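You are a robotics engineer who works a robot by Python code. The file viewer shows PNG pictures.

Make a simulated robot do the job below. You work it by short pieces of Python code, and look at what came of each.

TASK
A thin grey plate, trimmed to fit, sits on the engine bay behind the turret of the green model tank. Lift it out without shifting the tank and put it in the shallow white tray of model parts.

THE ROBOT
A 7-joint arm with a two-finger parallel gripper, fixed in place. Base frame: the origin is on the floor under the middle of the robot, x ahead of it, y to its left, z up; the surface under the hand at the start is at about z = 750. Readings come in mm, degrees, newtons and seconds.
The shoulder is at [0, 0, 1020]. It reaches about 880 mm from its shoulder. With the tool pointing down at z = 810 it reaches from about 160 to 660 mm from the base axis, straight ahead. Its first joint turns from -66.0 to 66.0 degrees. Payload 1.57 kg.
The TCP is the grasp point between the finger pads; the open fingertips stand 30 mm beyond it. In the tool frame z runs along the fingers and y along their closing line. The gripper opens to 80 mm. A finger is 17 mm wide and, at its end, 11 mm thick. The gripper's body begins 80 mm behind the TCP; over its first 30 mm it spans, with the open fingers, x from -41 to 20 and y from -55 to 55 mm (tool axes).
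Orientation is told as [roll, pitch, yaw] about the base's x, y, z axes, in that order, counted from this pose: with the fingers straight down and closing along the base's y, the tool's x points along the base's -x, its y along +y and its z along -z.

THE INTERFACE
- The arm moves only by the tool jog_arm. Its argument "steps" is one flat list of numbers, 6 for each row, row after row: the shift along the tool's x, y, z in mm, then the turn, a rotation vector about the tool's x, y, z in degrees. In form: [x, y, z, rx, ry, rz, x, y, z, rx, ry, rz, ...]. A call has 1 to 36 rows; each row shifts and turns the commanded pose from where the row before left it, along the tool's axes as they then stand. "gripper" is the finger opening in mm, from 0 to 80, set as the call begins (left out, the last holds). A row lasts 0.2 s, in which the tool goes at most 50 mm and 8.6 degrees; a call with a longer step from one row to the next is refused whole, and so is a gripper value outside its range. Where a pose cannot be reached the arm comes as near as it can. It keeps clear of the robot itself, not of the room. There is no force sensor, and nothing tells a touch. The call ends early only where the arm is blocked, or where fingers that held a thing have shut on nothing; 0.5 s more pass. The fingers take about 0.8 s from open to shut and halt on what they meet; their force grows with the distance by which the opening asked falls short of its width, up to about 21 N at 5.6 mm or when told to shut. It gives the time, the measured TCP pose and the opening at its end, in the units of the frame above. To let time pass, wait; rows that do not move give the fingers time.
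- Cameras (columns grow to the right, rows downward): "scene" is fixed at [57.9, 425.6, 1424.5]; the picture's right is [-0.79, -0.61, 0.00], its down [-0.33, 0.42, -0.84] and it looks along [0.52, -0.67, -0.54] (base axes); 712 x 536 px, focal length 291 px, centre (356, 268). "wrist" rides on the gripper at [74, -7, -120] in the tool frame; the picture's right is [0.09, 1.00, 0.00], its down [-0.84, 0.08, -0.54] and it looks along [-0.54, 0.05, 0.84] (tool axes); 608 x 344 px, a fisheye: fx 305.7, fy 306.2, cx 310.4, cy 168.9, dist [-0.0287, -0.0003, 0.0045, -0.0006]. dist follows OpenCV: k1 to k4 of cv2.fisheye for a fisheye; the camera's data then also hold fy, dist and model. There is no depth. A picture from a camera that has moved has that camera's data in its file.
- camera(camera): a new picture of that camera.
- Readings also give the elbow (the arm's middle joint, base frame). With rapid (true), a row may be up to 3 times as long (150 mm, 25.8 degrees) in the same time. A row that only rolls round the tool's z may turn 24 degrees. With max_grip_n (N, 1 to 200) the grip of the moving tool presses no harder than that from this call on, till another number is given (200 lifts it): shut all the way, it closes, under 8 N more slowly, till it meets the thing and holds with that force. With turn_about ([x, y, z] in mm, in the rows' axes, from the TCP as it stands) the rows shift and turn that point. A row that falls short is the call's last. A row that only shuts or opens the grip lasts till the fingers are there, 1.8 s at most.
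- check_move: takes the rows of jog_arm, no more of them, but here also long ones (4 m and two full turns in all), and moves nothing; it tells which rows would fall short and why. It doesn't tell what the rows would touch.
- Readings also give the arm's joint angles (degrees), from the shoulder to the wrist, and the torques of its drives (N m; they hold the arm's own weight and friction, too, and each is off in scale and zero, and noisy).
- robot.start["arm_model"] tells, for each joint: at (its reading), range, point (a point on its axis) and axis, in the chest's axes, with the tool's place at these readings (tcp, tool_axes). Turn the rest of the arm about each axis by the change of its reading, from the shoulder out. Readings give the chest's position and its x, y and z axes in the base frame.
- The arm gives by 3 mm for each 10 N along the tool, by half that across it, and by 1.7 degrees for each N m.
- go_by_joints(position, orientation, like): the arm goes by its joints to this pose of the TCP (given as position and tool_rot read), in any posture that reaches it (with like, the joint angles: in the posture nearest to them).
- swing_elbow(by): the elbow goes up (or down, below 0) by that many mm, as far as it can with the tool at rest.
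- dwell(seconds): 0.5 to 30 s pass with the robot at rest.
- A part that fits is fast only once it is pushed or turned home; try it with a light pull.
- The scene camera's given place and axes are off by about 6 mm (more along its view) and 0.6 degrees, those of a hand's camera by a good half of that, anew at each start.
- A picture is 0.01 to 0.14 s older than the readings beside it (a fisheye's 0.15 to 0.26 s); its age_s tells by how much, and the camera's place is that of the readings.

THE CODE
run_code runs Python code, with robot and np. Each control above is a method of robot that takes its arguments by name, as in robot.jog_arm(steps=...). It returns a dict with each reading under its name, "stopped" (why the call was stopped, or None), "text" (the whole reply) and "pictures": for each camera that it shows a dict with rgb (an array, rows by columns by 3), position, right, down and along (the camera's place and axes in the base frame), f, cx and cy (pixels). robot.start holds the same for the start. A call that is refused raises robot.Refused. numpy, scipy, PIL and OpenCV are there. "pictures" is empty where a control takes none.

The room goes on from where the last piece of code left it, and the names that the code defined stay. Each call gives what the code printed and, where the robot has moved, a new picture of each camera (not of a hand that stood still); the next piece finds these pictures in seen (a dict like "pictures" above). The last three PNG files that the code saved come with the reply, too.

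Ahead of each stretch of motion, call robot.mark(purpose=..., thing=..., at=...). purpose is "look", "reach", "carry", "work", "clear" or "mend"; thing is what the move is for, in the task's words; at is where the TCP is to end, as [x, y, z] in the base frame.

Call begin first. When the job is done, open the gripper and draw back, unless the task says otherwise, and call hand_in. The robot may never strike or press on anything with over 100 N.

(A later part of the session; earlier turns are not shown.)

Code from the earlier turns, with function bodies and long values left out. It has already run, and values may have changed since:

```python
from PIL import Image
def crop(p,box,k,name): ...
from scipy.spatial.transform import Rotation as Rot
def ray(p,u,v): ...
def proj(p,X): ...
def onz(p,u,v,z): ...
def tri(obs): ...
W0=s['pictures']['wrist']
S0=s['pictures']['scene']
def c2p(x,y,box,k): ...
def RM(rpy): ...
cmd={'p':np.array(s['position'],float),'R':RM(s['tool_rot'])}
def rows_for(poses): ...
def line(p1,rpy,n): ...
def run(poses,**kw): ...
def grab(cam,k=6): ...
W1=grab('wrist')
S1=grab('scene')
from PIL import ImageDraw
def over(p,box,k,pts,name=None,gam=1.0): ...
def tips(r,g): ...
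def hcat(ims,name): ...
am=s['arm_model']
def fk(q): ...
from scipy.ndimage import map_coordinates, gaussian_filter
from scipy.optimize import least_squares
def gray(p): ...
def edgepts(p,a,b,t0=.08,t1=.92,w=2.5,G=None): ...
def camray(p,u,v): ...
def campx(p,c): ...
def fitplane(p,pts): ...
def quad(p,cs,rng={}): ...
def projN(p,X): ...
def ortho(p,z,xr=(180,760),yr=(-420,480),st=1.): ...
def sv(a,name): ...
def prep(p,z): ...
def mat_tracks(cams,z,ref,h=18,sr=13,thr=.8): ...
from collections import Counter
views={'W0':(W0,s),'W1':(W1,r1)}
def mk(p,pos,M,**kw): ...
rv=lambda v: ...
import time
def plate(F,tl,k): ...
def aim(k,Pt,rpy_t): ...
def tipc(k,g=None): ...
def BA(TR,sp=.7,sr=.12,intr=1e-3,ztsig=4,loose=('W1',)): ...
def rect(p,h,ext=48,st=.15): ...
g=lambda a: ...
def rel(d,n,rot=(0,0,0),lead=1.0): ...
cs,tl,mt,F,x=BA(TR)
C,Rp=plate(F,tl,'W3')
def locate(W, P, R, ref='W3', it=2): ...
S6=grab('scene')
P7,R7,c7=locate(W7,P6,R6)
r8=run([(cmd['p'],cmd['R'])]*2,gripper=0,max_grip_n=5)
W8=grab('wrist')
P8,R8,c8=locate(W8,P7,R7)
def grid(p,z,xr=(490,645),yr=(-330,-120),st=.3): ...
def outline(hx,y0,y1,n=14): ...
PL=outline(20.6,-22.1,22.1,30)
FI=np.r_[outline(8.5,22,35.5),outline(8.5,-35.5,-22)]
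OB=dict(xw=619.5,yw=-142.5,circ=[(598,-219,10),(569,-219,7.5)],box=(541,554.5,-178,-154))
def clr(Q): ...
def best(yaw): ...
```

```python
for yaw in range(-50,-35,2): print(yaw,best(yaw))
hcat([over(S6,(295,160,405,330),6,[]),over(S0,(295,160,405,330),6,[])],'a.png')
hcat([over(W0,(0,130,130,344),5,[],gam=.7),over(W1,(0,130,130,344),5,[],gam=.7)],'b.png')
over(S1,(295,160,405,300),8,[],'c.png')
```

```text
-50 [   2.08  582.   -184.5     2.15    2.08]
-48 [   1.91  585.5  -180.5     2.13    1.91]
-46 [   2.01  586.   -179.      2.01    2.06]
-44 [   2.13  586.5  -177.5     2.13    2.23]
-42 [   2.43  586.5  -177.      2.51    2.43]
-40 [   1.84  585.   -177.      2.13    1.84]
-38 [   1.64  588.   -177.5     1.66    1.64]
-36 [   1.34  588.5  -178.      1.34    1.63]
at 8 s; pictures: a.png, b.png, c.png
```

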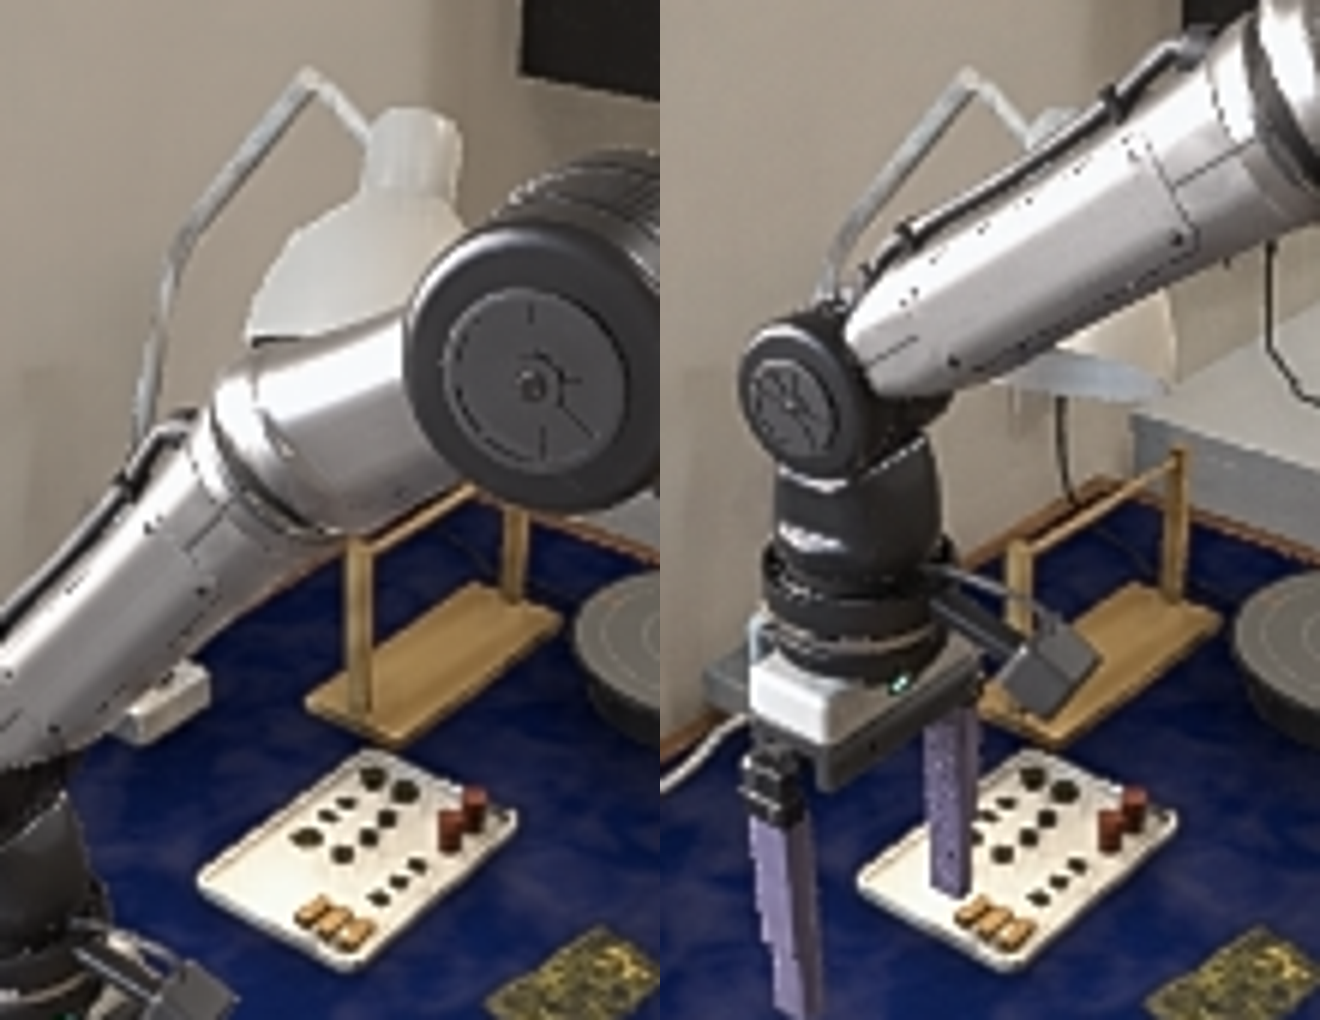

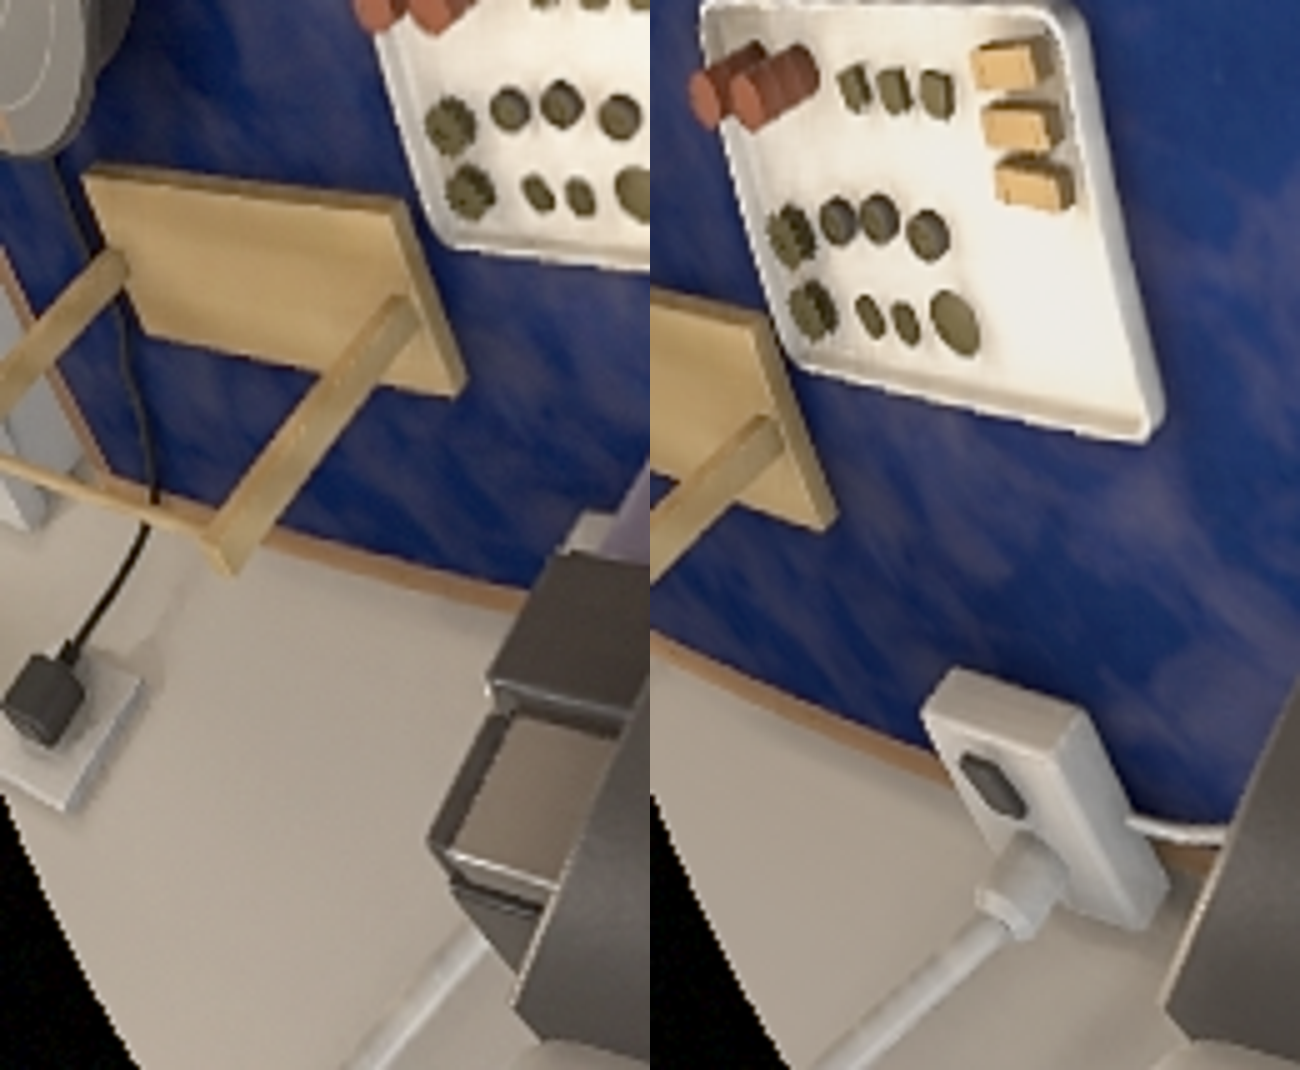

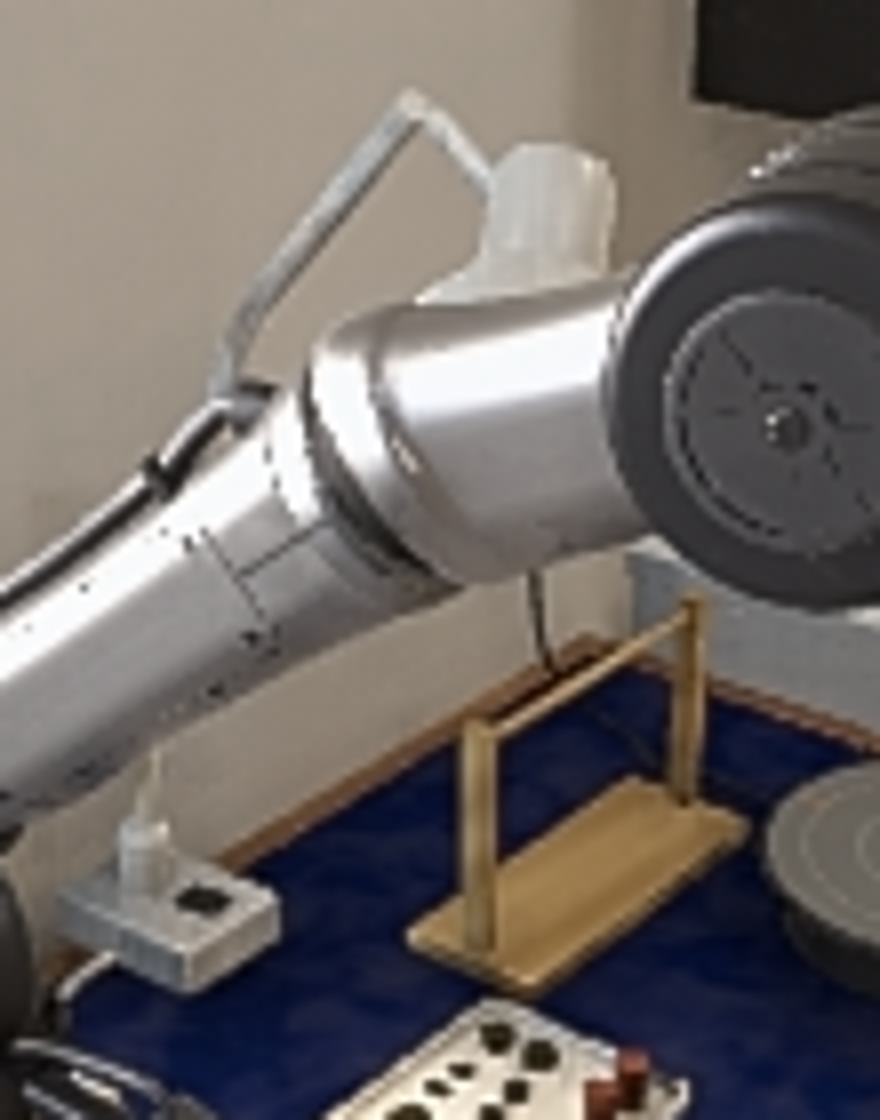

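```python
Sc=cs['S']
def wplane(c,pts):
    D=np.array([ray(c,*q)[1] for q in pts]);return np.linalg.svd(D)[2][-1],c['position']
post,e=tri([(Sc,*c2p(146,825,(295,160),8)),(cs['W1'],*c2p(1005-650,908,(0,130),5))]);print('post',post,e)
pl={'W0':wplane(cs['W0'],[c2p(478,938,(0,130),5),c2p(366,1068,(0,130),5)]),'W1':wplane(cs['W1'],[c2p(1000-650,932,(0,130),5),c2p(838-650,1068,(0,130),5)])}
for k,(nn,o) in pl.items():
    for nm,px in[('low',c2p(143,430,(295,160),6)),('elbow',c2p(170,268,(295,160),6))]:
        a,d=ray(Sc,*px);print(k,nm,a+d*((o-a)@nn)/(d@nn))
for nm,px in[('knee',(346,173)),('neck',(363.5,185)),('rimL',(336,216)),('rimR',(380,225))]:
    a,d=ray(Sc,*px);print(nm,[(a+d*t).round().tolist() for t in(850,900,950,1000,1050,1100)])
hcat([over(W0,(40,290,130,344),7,[],gam=1.3),over(W1,(10,290,100,344),7,[],gam=1.3)],'a.png')
def ik(P,rpy,q0):
    f=lambda q:np.r_[fk(q)[0]-P,5*(fk(q)[1]-rpy),.01*(q-q0)]
    return least_squares(f,q0).x
def jpts(q):
    M=np.eye(4);o=[]
    for i in range(7):
        o.append(M[:3,:3]@am['point'][i]+M[:3,3]+[0,0,1020])
        R=Rot.from_rotvec(np.array(am['axis'][i])*np.radians(q[i]-am['at'][i])).as_matrix();p=np.array(am['point'][i]);A=np.eye(4);A[:3,:3]=R;A[:3,3]=p-R@p;M=M@A
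    return np.array(o)
for z in(782,812):
    q=ik(np.array([586.5,-177,z]),np.array([0,0,-42]),np.array(r8['joint angles']));print(q,jpts(q)[2:].round())
```

```text
post [ 828.95 -281.88  795.19] [array([-0.1, -0. ]), array([-0.1, -0.1])]
W0 low [ 795.56 -294.69  944.36]
W0 elbow [ 804.01 -336.49 1039.3 ]
W1 low [ 807.49 -306.28  936.61]
W1 elbow [ 876.85 -410.49 1001.69]
knee [[577.0, -204.0, 1218.0], [608.0, -242.0, 1206.0], [639.0, -279.0, 1194.0], [670.0, -316.0, 1181.0], [701.0, -353.0, 1169.0], [732.0, -391.0, 1157.0]]
neck [[534.0, -228.0, 1188.0], [562.0, -267.0, 1174.0], [591.0, -305.0, 1159.0], [619.0, -344.0, 1145.0], [647.0, -382.0, 1131.0], [676.0, -421.0, 1117.0]]
rimL [[577.0, -156.0, 1107.0], [608.0, -191.0, 1088.0], [639.0, -225.0, 1069.0], [670.0, -260.0, 1050.0], [701.0, -294.0, 1031.0], [732.0, -329.0, 1012.0]]
rimR [[470.0, -226.0, 1085.0], [495.0, -264.0, 1064.0], [520.0, -303.0, 1044.0], [544.0, -341.0, 1024.0], [569.0, -380.0, 1004.0], [594.0, -418.0, 983.0]]
[16.79 64.79  6.01 51.17  0.   58.03 25.22] [[ 160.  -48. 1099.]
 [ 336. -101. 1132.]
 [ 426. -129. 1108.]
 [ 587. -177. 1003.]
 [ 587. -177.  937.]]
[16.79 62.24  5.37 51.65  0.   60.74 25.22] [[ 157.  -47. 1106.]
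 [ 331. -100. 1150.]
 [ 422. -127. 1130.]
 [ 587. -177. 1033.]
 [ 587. -177.  967.]]
at 8 s; pictures: a.png
```

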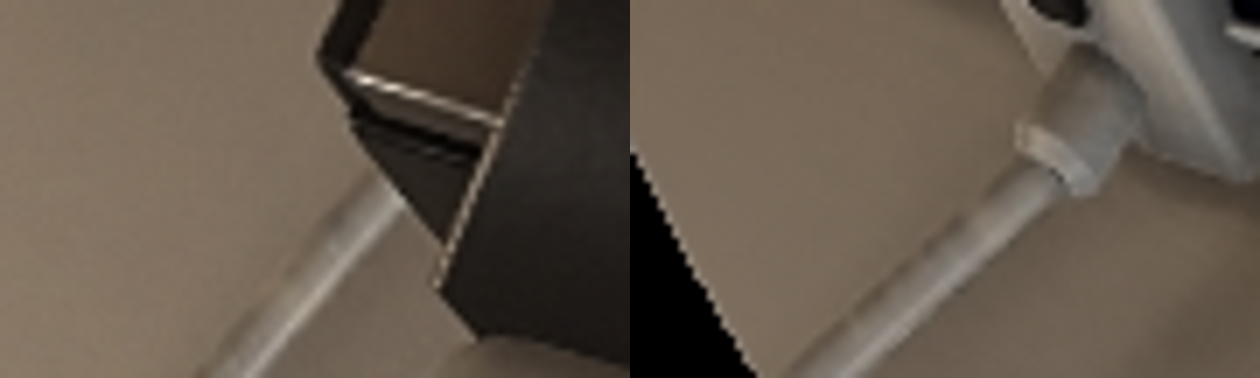

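```python
def rod(p,a,b,w,n=None):
    # centre line of a rod from its colour difference to the wall
    A=p.get('f32',p['rgb']).astype(np.float32);G=(A[...,2]-A[...,0])/(A.sum(-1)+1)
    a=np.array(a,float);b=np.array(b,float);L=np.linalg.norm(b-a);d=(b-a)/L;nn=np.array([-d[1],d[0]]);ss=np.arange(-w,w+.01,.2);out=[]
    for t in np.linspace(0,1,n or int(L)):
        c=a+t*(b-a);P=c+ss[:,None]*nn;v=map_coordinates(G,[P[:,1],P[:,0]],order=1,mode='nearest')
        v=v-np.linspace(v[:4].mean(),v[-4:].mean(),len(v));v=np.clip(v,.25*v.max(),.7*v.max())-.25*v.max();out.append(c+nn*(v@ss)/v.sum())
    return np.array(out)
rods={'W0':(cs['W0'],rod(W0,(92,320),(76,339),7)),'W1':(cs['W1'],rod(W1,(65,319.5),(43,338.5),7)),
'Sa':(Sc,rod(S6,(319,228),(322.3,209),4.5))}
ims=[over(W0,(40,290,130,344),7,rods['W0'][1]),over(W1,(10,290,100,344),7,rods['W1'][1])];hcat(ims,'a.png')
hcat([over(S6,(300,165,370,285),9,rods['Sa'][1]),over(S1,(300,165,370,285),9,[])],'b.png')
def fitrod(rods,extra=[]):
    def f(v):
        A=np.array([v[0],v[1],800.]);D=np.array([v[2],v[3],1.]);o=[]
        for c,pts in rods.values():
            nn=np.cross(A-c['position'],D);nn/=np.linalg.norm(nn);o+=[ray(c,*q)[1]@nn*300 for q in pts]
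        for X,sg in extra:o+=list((A+D*(X[2]-800)-X)[:2]/sg)
        return o
    o=least_squares(f,[825,-282,-.2,0]);print('rod',o.x[:2],np.round(o.x[2:],3).tolist(),'rms',np.std(o.fun).round(2),'azimuth off -x',np.degrees(np.arctan2(o.x[3],-o.x[2])).round(1));return o.x
fitrod(rods,[(post,2)])
for z in(770,775,780):print(z,[onz(cs['W1'],*c2p(a-650,b,(0,130),5),z).round().tolist() for a,b in[(922,712),(1055,752),(1143,928)]],[onz(Sc,*c2p(a,b,(295,160),8),z).round().tolist() for a,b in[(280,895),(185,957),(62,895)]])
```

```text
rod [ 831.31 -279.59] [-0.177, -0.153] rms 0.33 azimuth off -x -40.9
770 [[759.0, -304.0, 770.0], [754.0, -232.0, 770.0], [849.0, -235.0, 770.0]] [[756.0, -304.0, 770.0], [755.0, -233.0, 770.0], [844.0, -234.0, 770.0]]
775 [[752.0, -297.0, 775.0], [747.0, -226.0, 775.0], [840.0, -228.0, 775.0]] [[750.0, -298.0, 775.0], [749.0, -228.0, 775.0], [838.0, -229.0, 775.0]]
780 [[745.0, -289.0, 780.0], [741.0, -219.0, 780.0], [832.0, -222.0, 780.0]] [[745.0, -293.0, 780.0], [744.0, -223.0, 780.0], [832.0, -224.0, 780.0]]
at 8 s; pictures: a.png, b.png
```

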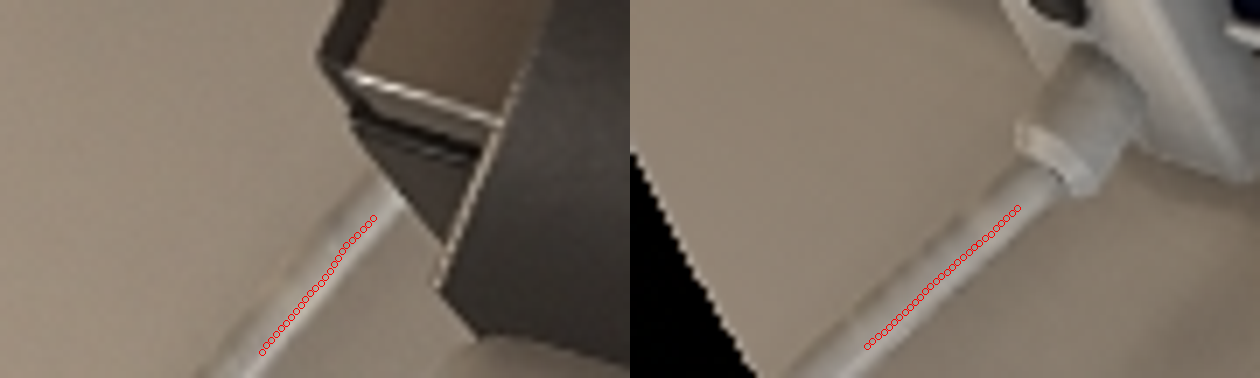

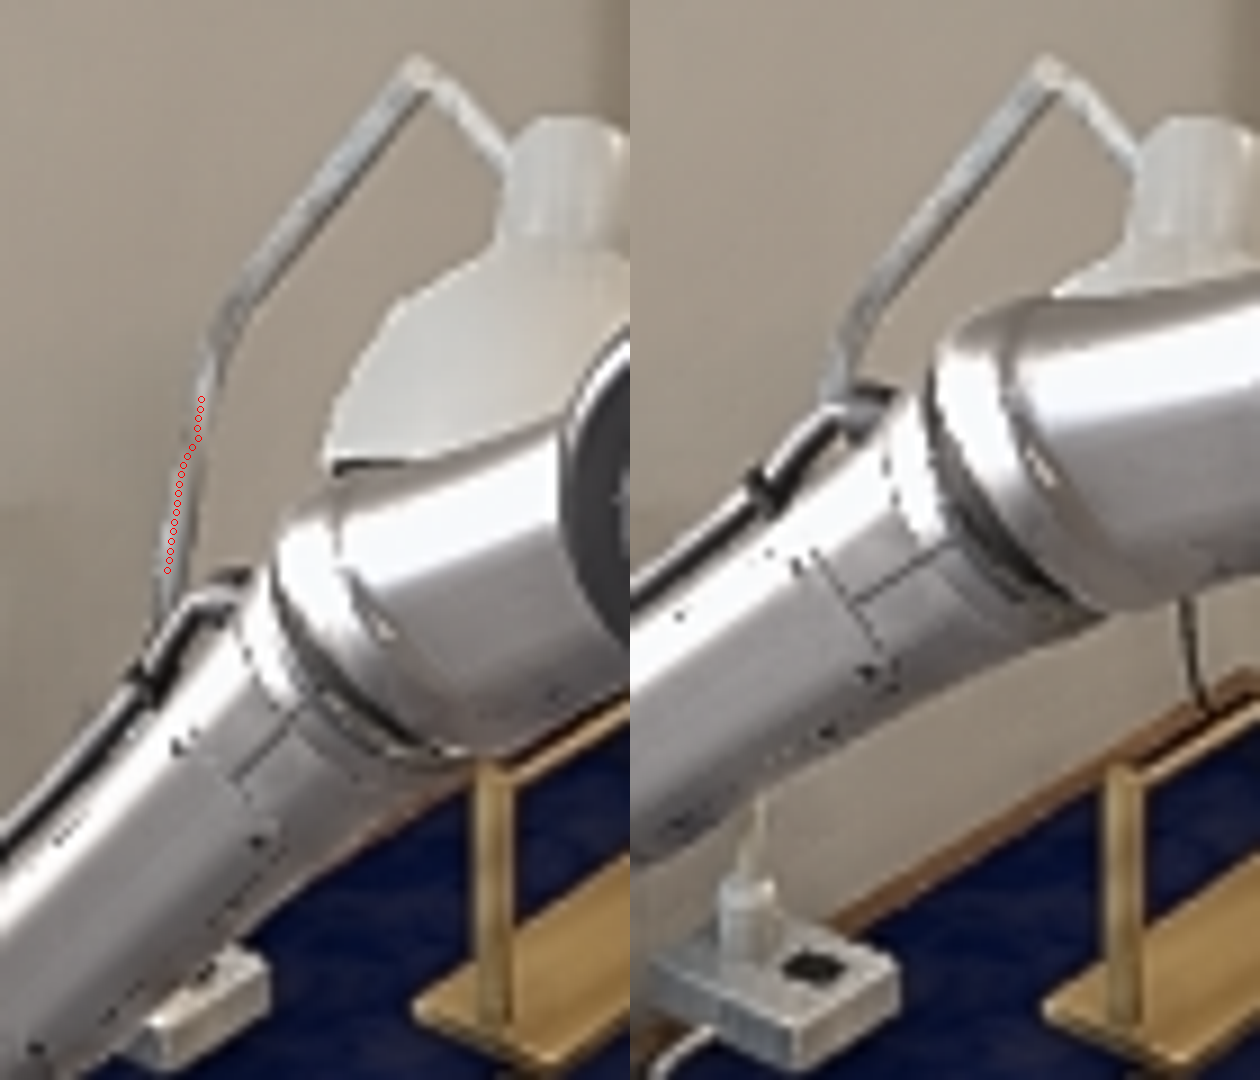

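```python
robot.mark(purpose='carry',thing='thin grey plate',at=[586.5,-177,783])
ps=rel((-4,0,-32),6)
r9=run(ps+ps[-1:])
time.sleep(.35)
W9=grab('wrist');S9=grab('scene')
crop(W9,(225,35,385,185),7,'w.png');crop(S9,(275,325,345,395),14,'s.png')
```

```text
t: 9.8
position: [452.5, 114.3, 870.9]
tool_rot: [1.4, 7.8, -0.3]
finger_gap: 43.3
joint angles: [-12.5, 34.4, 15.6, 83.7, 4.1, 53.6, 10.3]
joint torques: [0.36, -11.94, -8.45, -4.41, 0.06, 0.49, 0.14]
elbow: [259.4, 58.1, 1269.6]
joints allow a turn about the tool's z of: [160.0, -180.0]
chest position: [-1.6, 0.0, 1019.3]
chest axes: [[1.0, 0.0, 0.0], [0.0, 1.0, 0.0], [0.0, 0.0, 1.0]]
cmd [452.59 112.27 871.15]
at 10 s; pictures: scene, wrist, w.png, s.png
```

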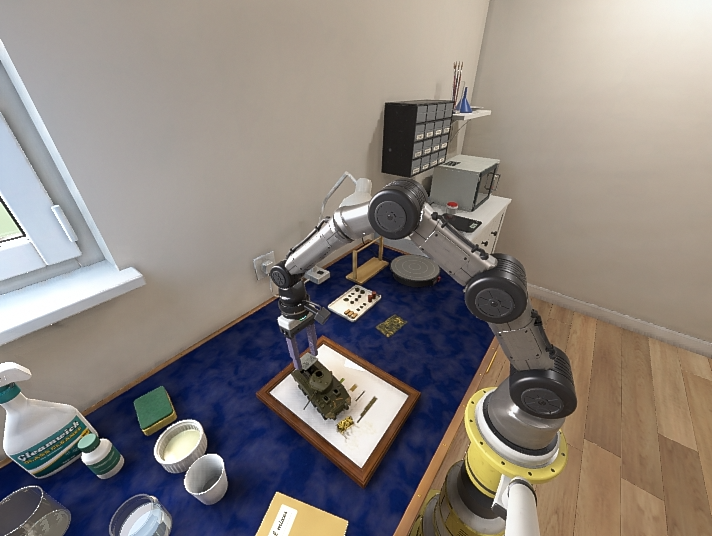

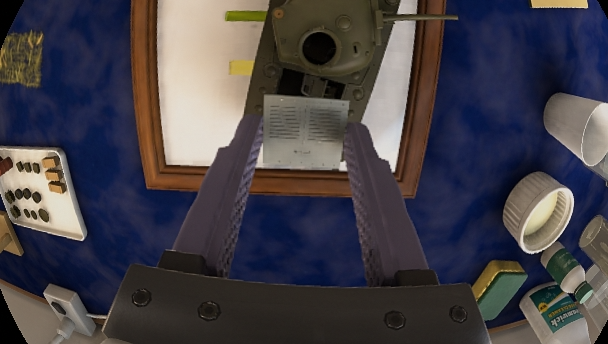

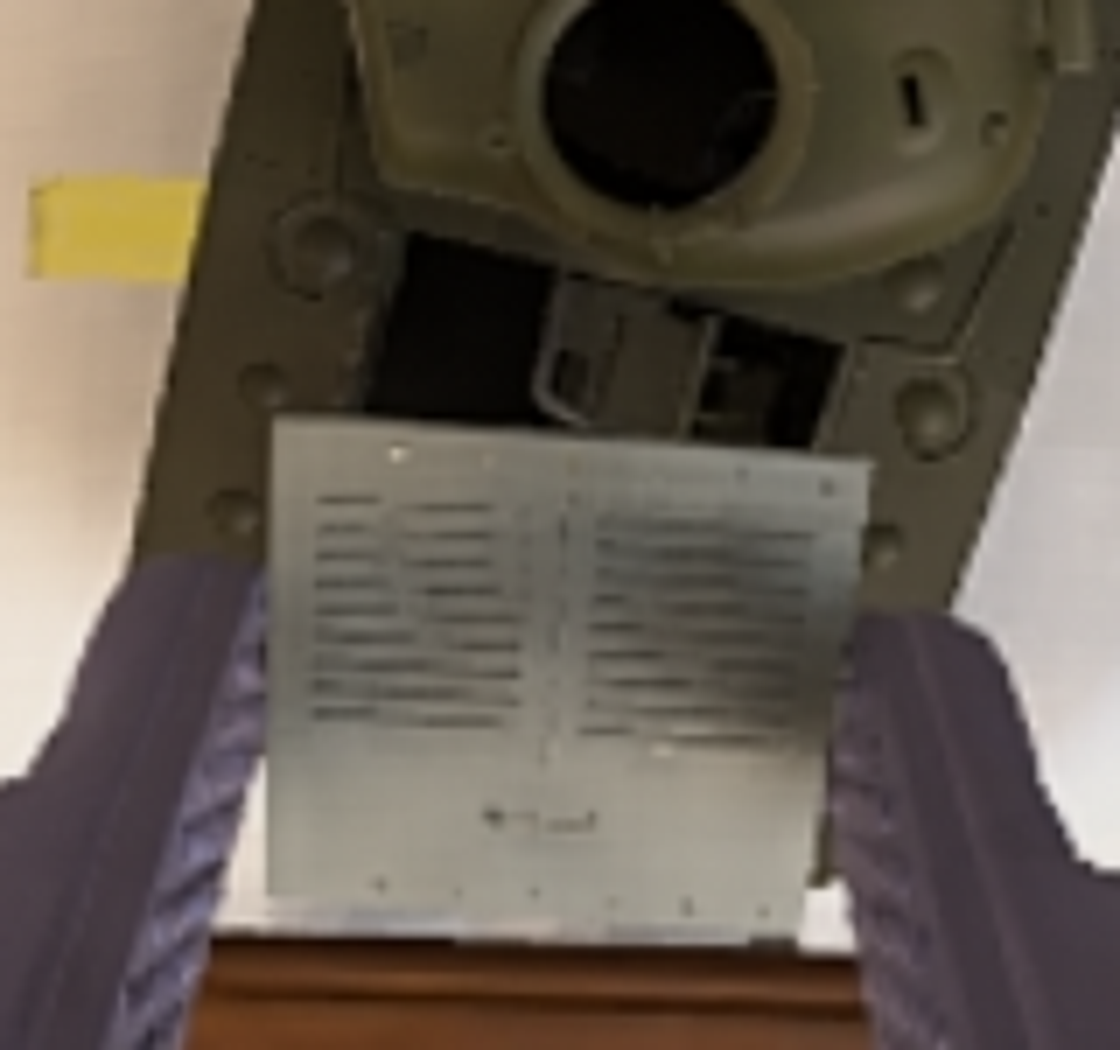

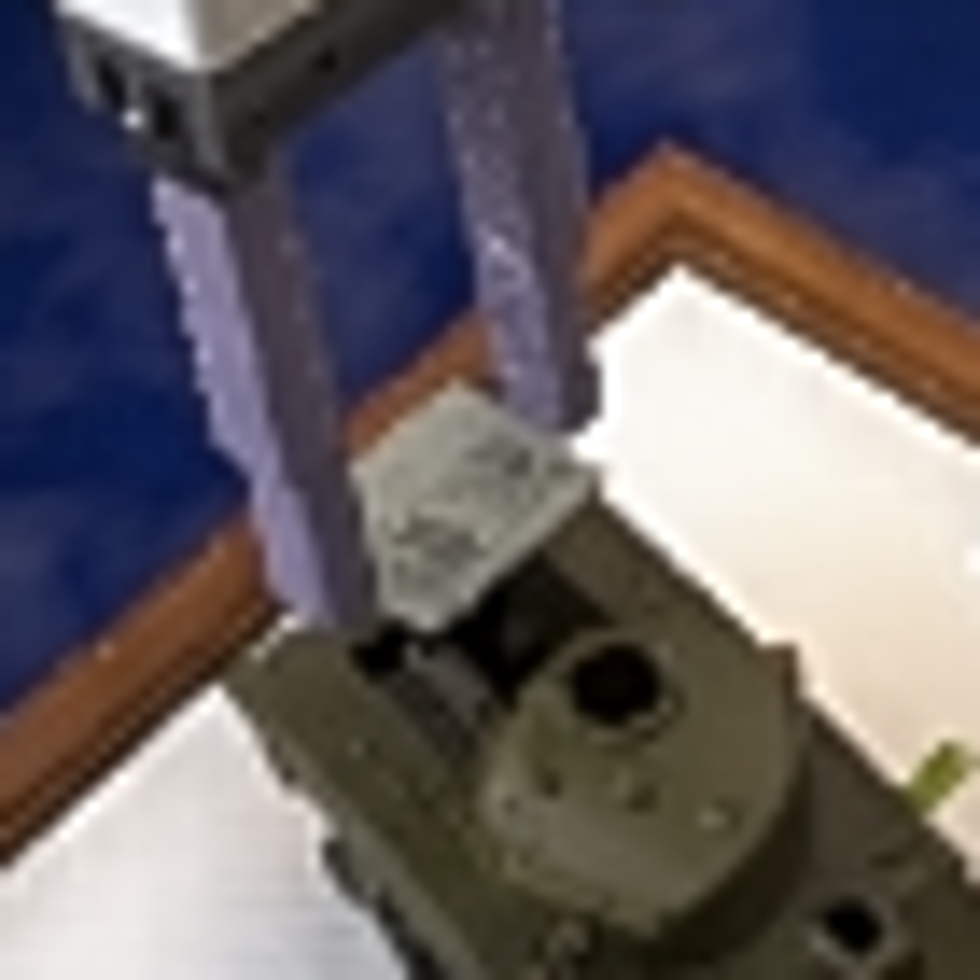

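```python
ps=line([556,-110,822],[0,0,-38],16)
print(robot.check_move(steps=rows_for(ps+[(np.array([586.5,-179,782.]),RM([0,0,-42]))]))['text'])
robot.mark(purpose='carry',thing='thin grey plate',at=[586.5,-177,783])
r10=run(ps+ps[-1:])
time.sleep(.35)
W10=grab('wrist');S10=grab('scene');print(fk(r10['joint angles']))
crop(W10,(0,0,400,344),3,'w.png');crop(S10,(280,160,420,340),6,'s.png')
```

```text
every row is in reach
t: 13.3
position: [553.9, -108.4, 821.0]
tool_rot: [-0.1, -0.1, -37.9]
finger_gap: 43.3
joint angles: [11.0, 50.1, 12.3, 65.5, -0.2, 52.1, 27.0]
joint torques: [-0.44, -15.26, -9.41, -4.54, -0.04, 0.25, 0.06]
elbow: [312.1, -63.1, 1196.5]
joints allow a turn about the tool's z of: [140.0, -200.0]
chest position: [-1.6, 0.0, 1019.3]
chest axes: [[1.0, 0.0, 0.0], [0.0, 1.0, 0.0], [0.0, 0.0, 1.0]]
cmd [ 556. -110.  822.]
(array([ 555.02, -108.53,  821.98]), array([ -0.14,  -0.07, -37.87]))
at 13 s; pictures: scene, wrist, w.png, s.png
```

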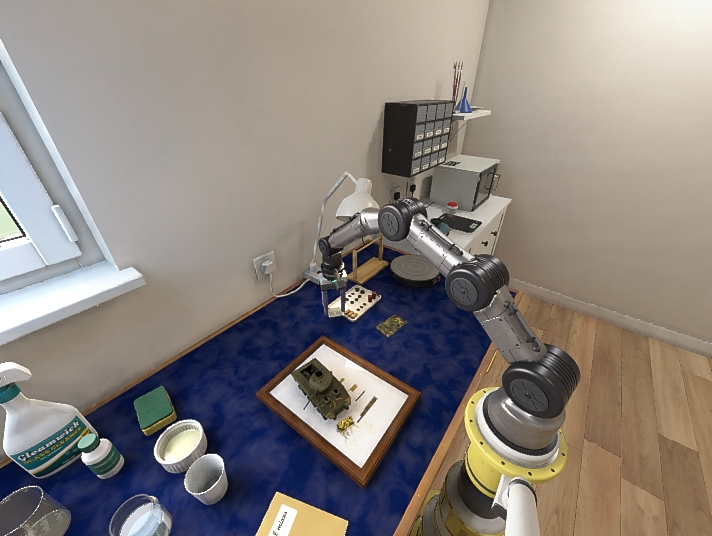

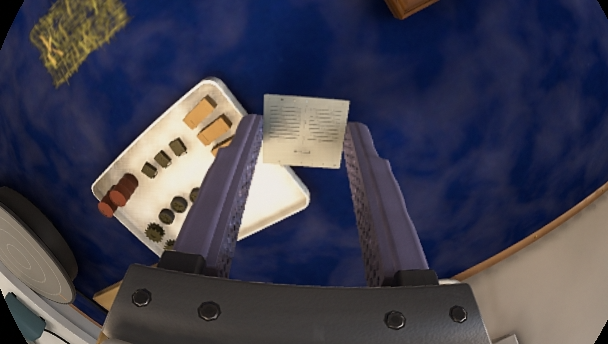

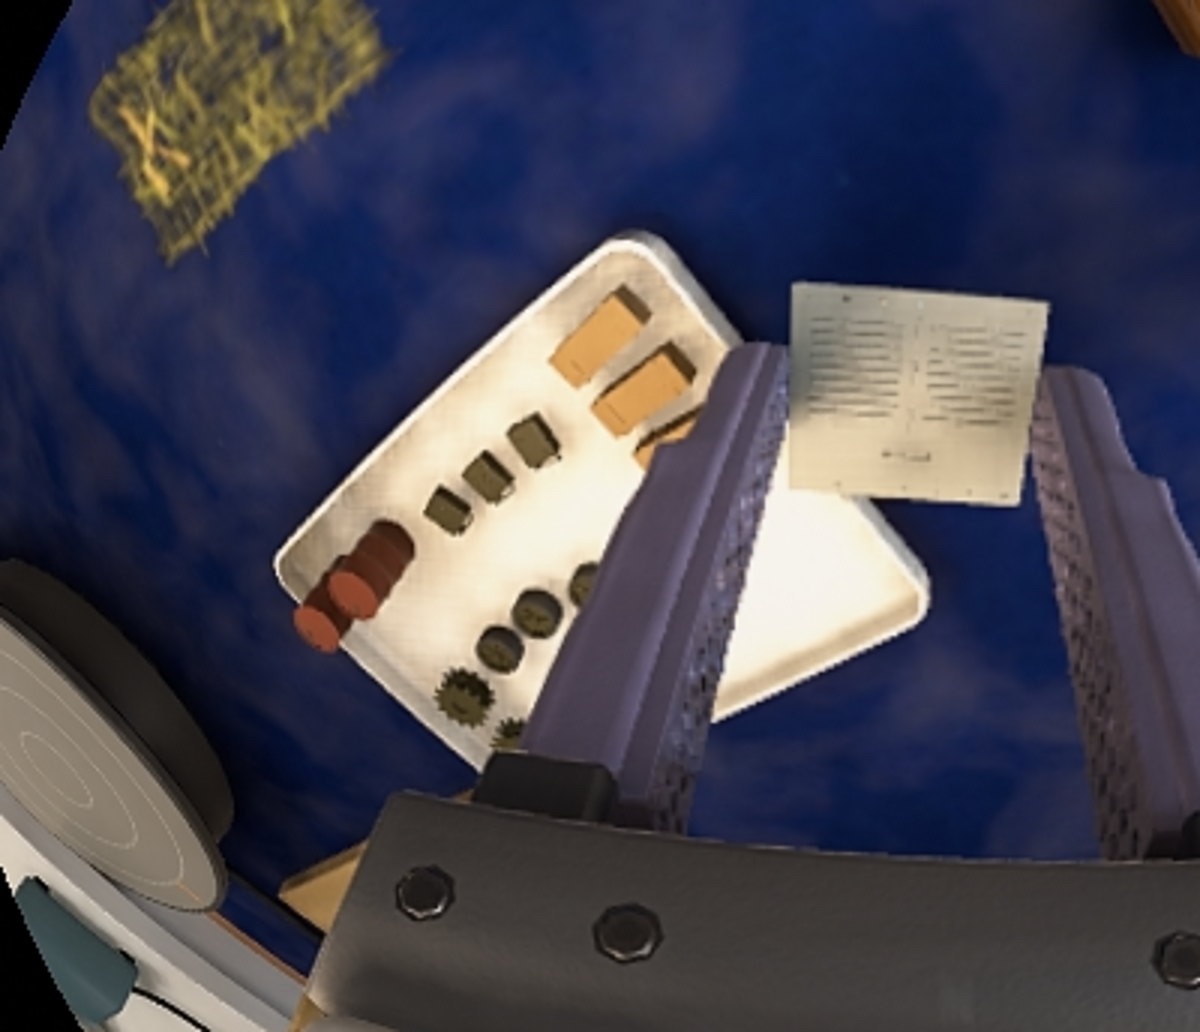

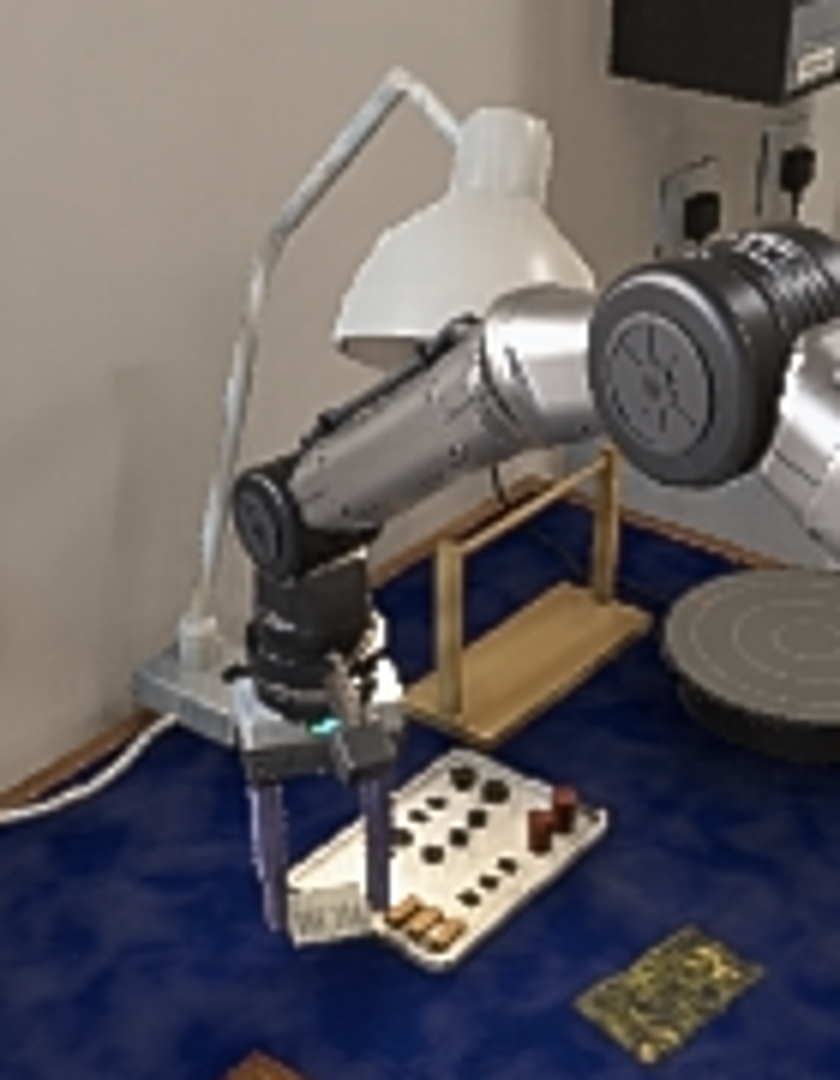

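```python
pf,ef=fk(r10['joint angles'])
P10,R10,c10=locate(W10,pf,RM(ef),ref='W1');locate(W10,pf,RM(ef),ref='W0')
rods['Sa']=(Sc,rod(S10,(315.3,245),(322.3,209),4))
fitrod(rods,[(post,2)])
xr=(400,700);yr=(-330,60)
o10=ortho(c10,749.5,xr,yr,.6);o1=ortho(cs['W1'],749.5,xr,yr,.6)
Sn=mk(S10,Sc['position'],np.array([Sc['right'],Sc['down'],Sc['along']]).T)
s10=ortho(Sn,749.5,xr,yr,.6);s1=ortho(Sc,749.5,xr,yr,.6)
rat=lambda a,b:128+250*(lambda z:z-np.median(z))(np.log((gaussian_filter(a.sum(-1),3)+3)/(gaussian_filter(b.sum(-1),3)+3)))
sv(np.vstack([np.hstack([g(o10),g(o1)]),np.repeat(np.hstack([rat(o10,o1),rat(s10,s1)])[...,None],3,-1)]),'a.png')
sv(np.vstack([np.hstack([grid(c10,752),grid(cs['W1'],752)]),np.hstack([grid(c10,762),grid(cs['W1'],762)])]),'b.png')
```

```text
n 47 rms 0.47 tcp [ 554.82 -105.47  821.4 ] [ -0.09  -0.1  -37.76]
n 129 rms 0.24 tcp [ 555.01 -105.54  821.22] [ -0.11  -0.05 -37.75]
rod [ 831.2  -279.49] [-0.188, -0.144] rms 0.32 azimuth off -x -37.5
at 13 s; pictures: a.png, b.png
```

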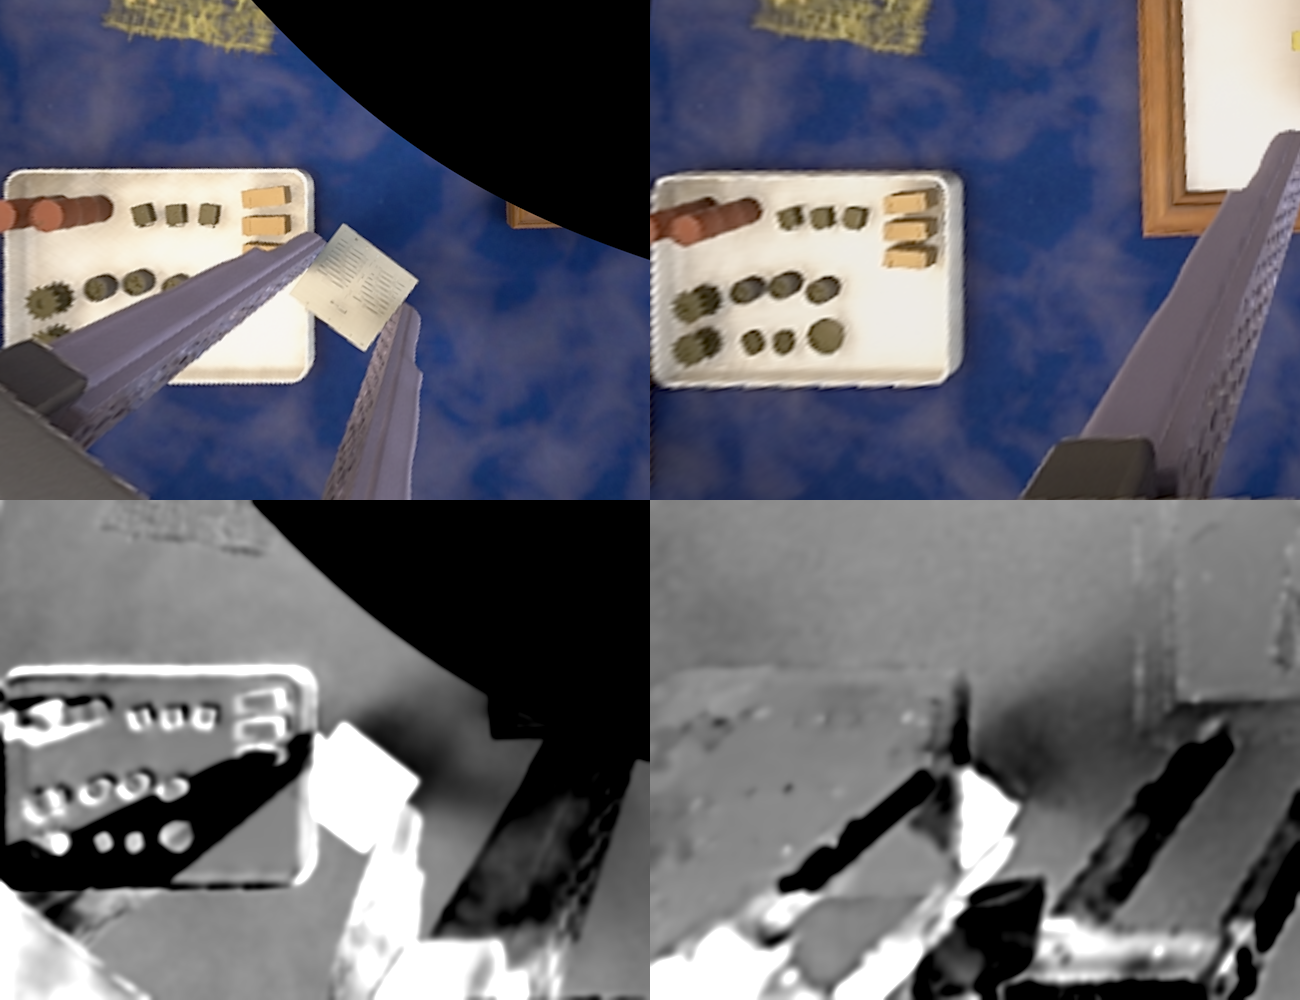

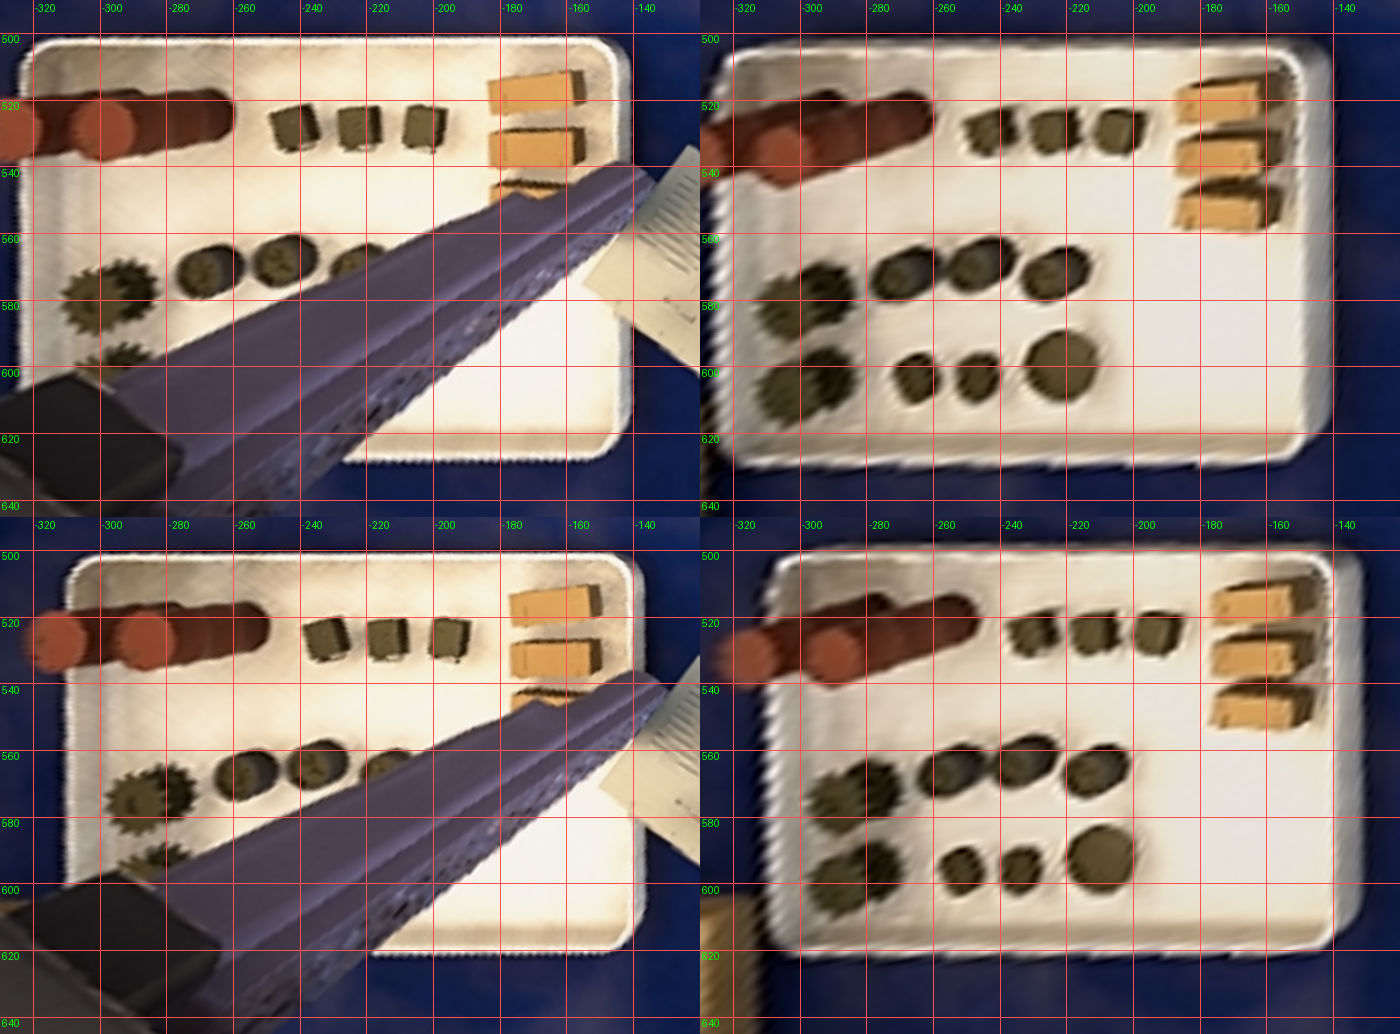

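```python
views['W10']=(W10,r10)
cams={k:cs[k] for k in('W0','W1','W2','W3','S')};cams['W10']=c10
TR,pr=mat_tracks(cams,749.5,['W0','W2'],sr=5,thr=.85);print(Counter(k for t in TR for k in t))
cs_old,mt_old,C_old,F_old=cs,mt,C,F
cs,tl,mt,F,x=BA(TR);C,Rp=plate(F,tl,'W3');ZT=750+x[12]
def chroma(a):
    z=np.log((gaussian_filter(a[...,0],2)+2)/(gaussian_filter(a[...,2],2)+2));return z
ims=[np.clip(chroma(ortho(cs[k],ZT+2,(490,645),(-330,-120),.3))*700,0,255) for k in('W0','W10')]
xr=(200,760);yr=(-420,400)
Sn=mk(S10,cs['S']['position'],np.array([cs['S'][k] for k in('right','down','along')]).T);So=mk(S0,cs['S']['position'],np.array([cs['S'][k] for k in('right','down','along')]).T)
d=chroma(ortho(Sn,ZT,xr,yr,.6))-chroma(ortho(So,ZT,xr,yr,.6));d=gaussian_filter(np.nan_to_num(d),3)
sv(np.hstack(ims),'a.png');sv(128+600*(d-np.median(d)),'c.png')
sv(np.vstack([np.hstack([grid(cs['W10'],ZT+2.5),grid(cs['W0'],ZT+2.5)]),np.hstack([grid(cs['W10'],ZT+12.5),grid(cs['W1'],ZT+12.5)])]),'b.png')
```

```text
Counter({'W0': 277, 'S': 238, 'W1': 206, 'W2': 180, 'W3': 165, 'W10': 139})
mount [ 3.3   0.58  0.69 -0.15  0.11  0.05] scene [  3.21  -0.96 -11.8    0.16   0.26  -0.24] zt -0.4830469628605997 gap,hw [ 2.47 -0.22] intr [-0. -0.  0.  0.]
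W0 [-0.2  -0.11  0.86 -0.02 -0.03 -0.01] tcp [427.54  39.48 974.02]
W1 [-0.35 -4.9   4.04 -0.28 -0.24 -0.02] tcp [456.39 113.73 903.52]
W2 [ 0.34 -0.41  0.35 -0.06 -0.03 -0.02] tcp [445.39 119.74 855.89]
P1 [-0.25  0.02 -0.19  0.    0.   -0.  ] tcp [456.5  118.65 899.3 ]
W3 [ 0.09 -0.5  -0.23  0.04  0.03 -0.09] tcp [443.73 114.75 839.5 ]
W10 [ 0.13  1.04 -0.88  0.06 -0.01  0.03] tcp [ 555.06 -107.08  821.11]
rms {'W0': 0.1, 'W1': 0.09, 'W2': 0.11, 'W3': 0.12, 'W10': 0.19, 'S': 0.07} free 0.47 tips [[0.8, 0.1], [0.0, -0.1], [-0.1, 0.2], [-0.2, -0.0], [-0.1, 0.4], [-0.3, 0.6], [-0.0, -0.6], [0.3, 0.2], [-0.2, 0.8], [-0.4, 0.4], [-0.2, -0.1], [-0.0, -0.2], [0.1, 0.0], [-0.5, -0.1], [0.1, 0.1], [0.1, -0.4], [0.0, -0.3], [0.1, -0.2], [0.4, 0.0], [0.3, 0.2]] cost 132.9
plate [439.55 116.05 810.71] size 41.49 44.46 rpy [ 1.16  6.94 -0.51] in tool [ 0.25  0.33 29.12] tool rpy [ 1.86  7.79 -0.23]
{'c0': [-20.8, -22.2, 0.3], 'c1': [-20.7, 22.2, -0.3], 'c2': [20.4, 22.3, 0.3], 'c3': [21.1, -22.3, -0.3], 'b1': [-8.2, -27.5, -0.2], 'b2': [3.6, -30.0, -0.8], 'b3': [-10.8, 31.5, -1.8], 'b4': [2.8, 29.0, -2.8], 'b5': [14.7, 26.8, -2.3], 'bay': [-23.6, -16.7, -0.4], 'cup': [-40.1, 3.7, 17.6]}
code29:8: RuntimeWarning: invalid value encountered in log
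  z=np.log((gaussian_filter(a[...,0],2)+2)/(gaussian_filter(a[...,2],2)+2));return z
code7:13: RuntimeWarning: invalid value encountered in cast
  def sv(a,name): Image.fromarray(np.clip(a,0,255).astype(np.uint8)).save(name)
at 13 s; pictures: a.png, c.png, b.png
```

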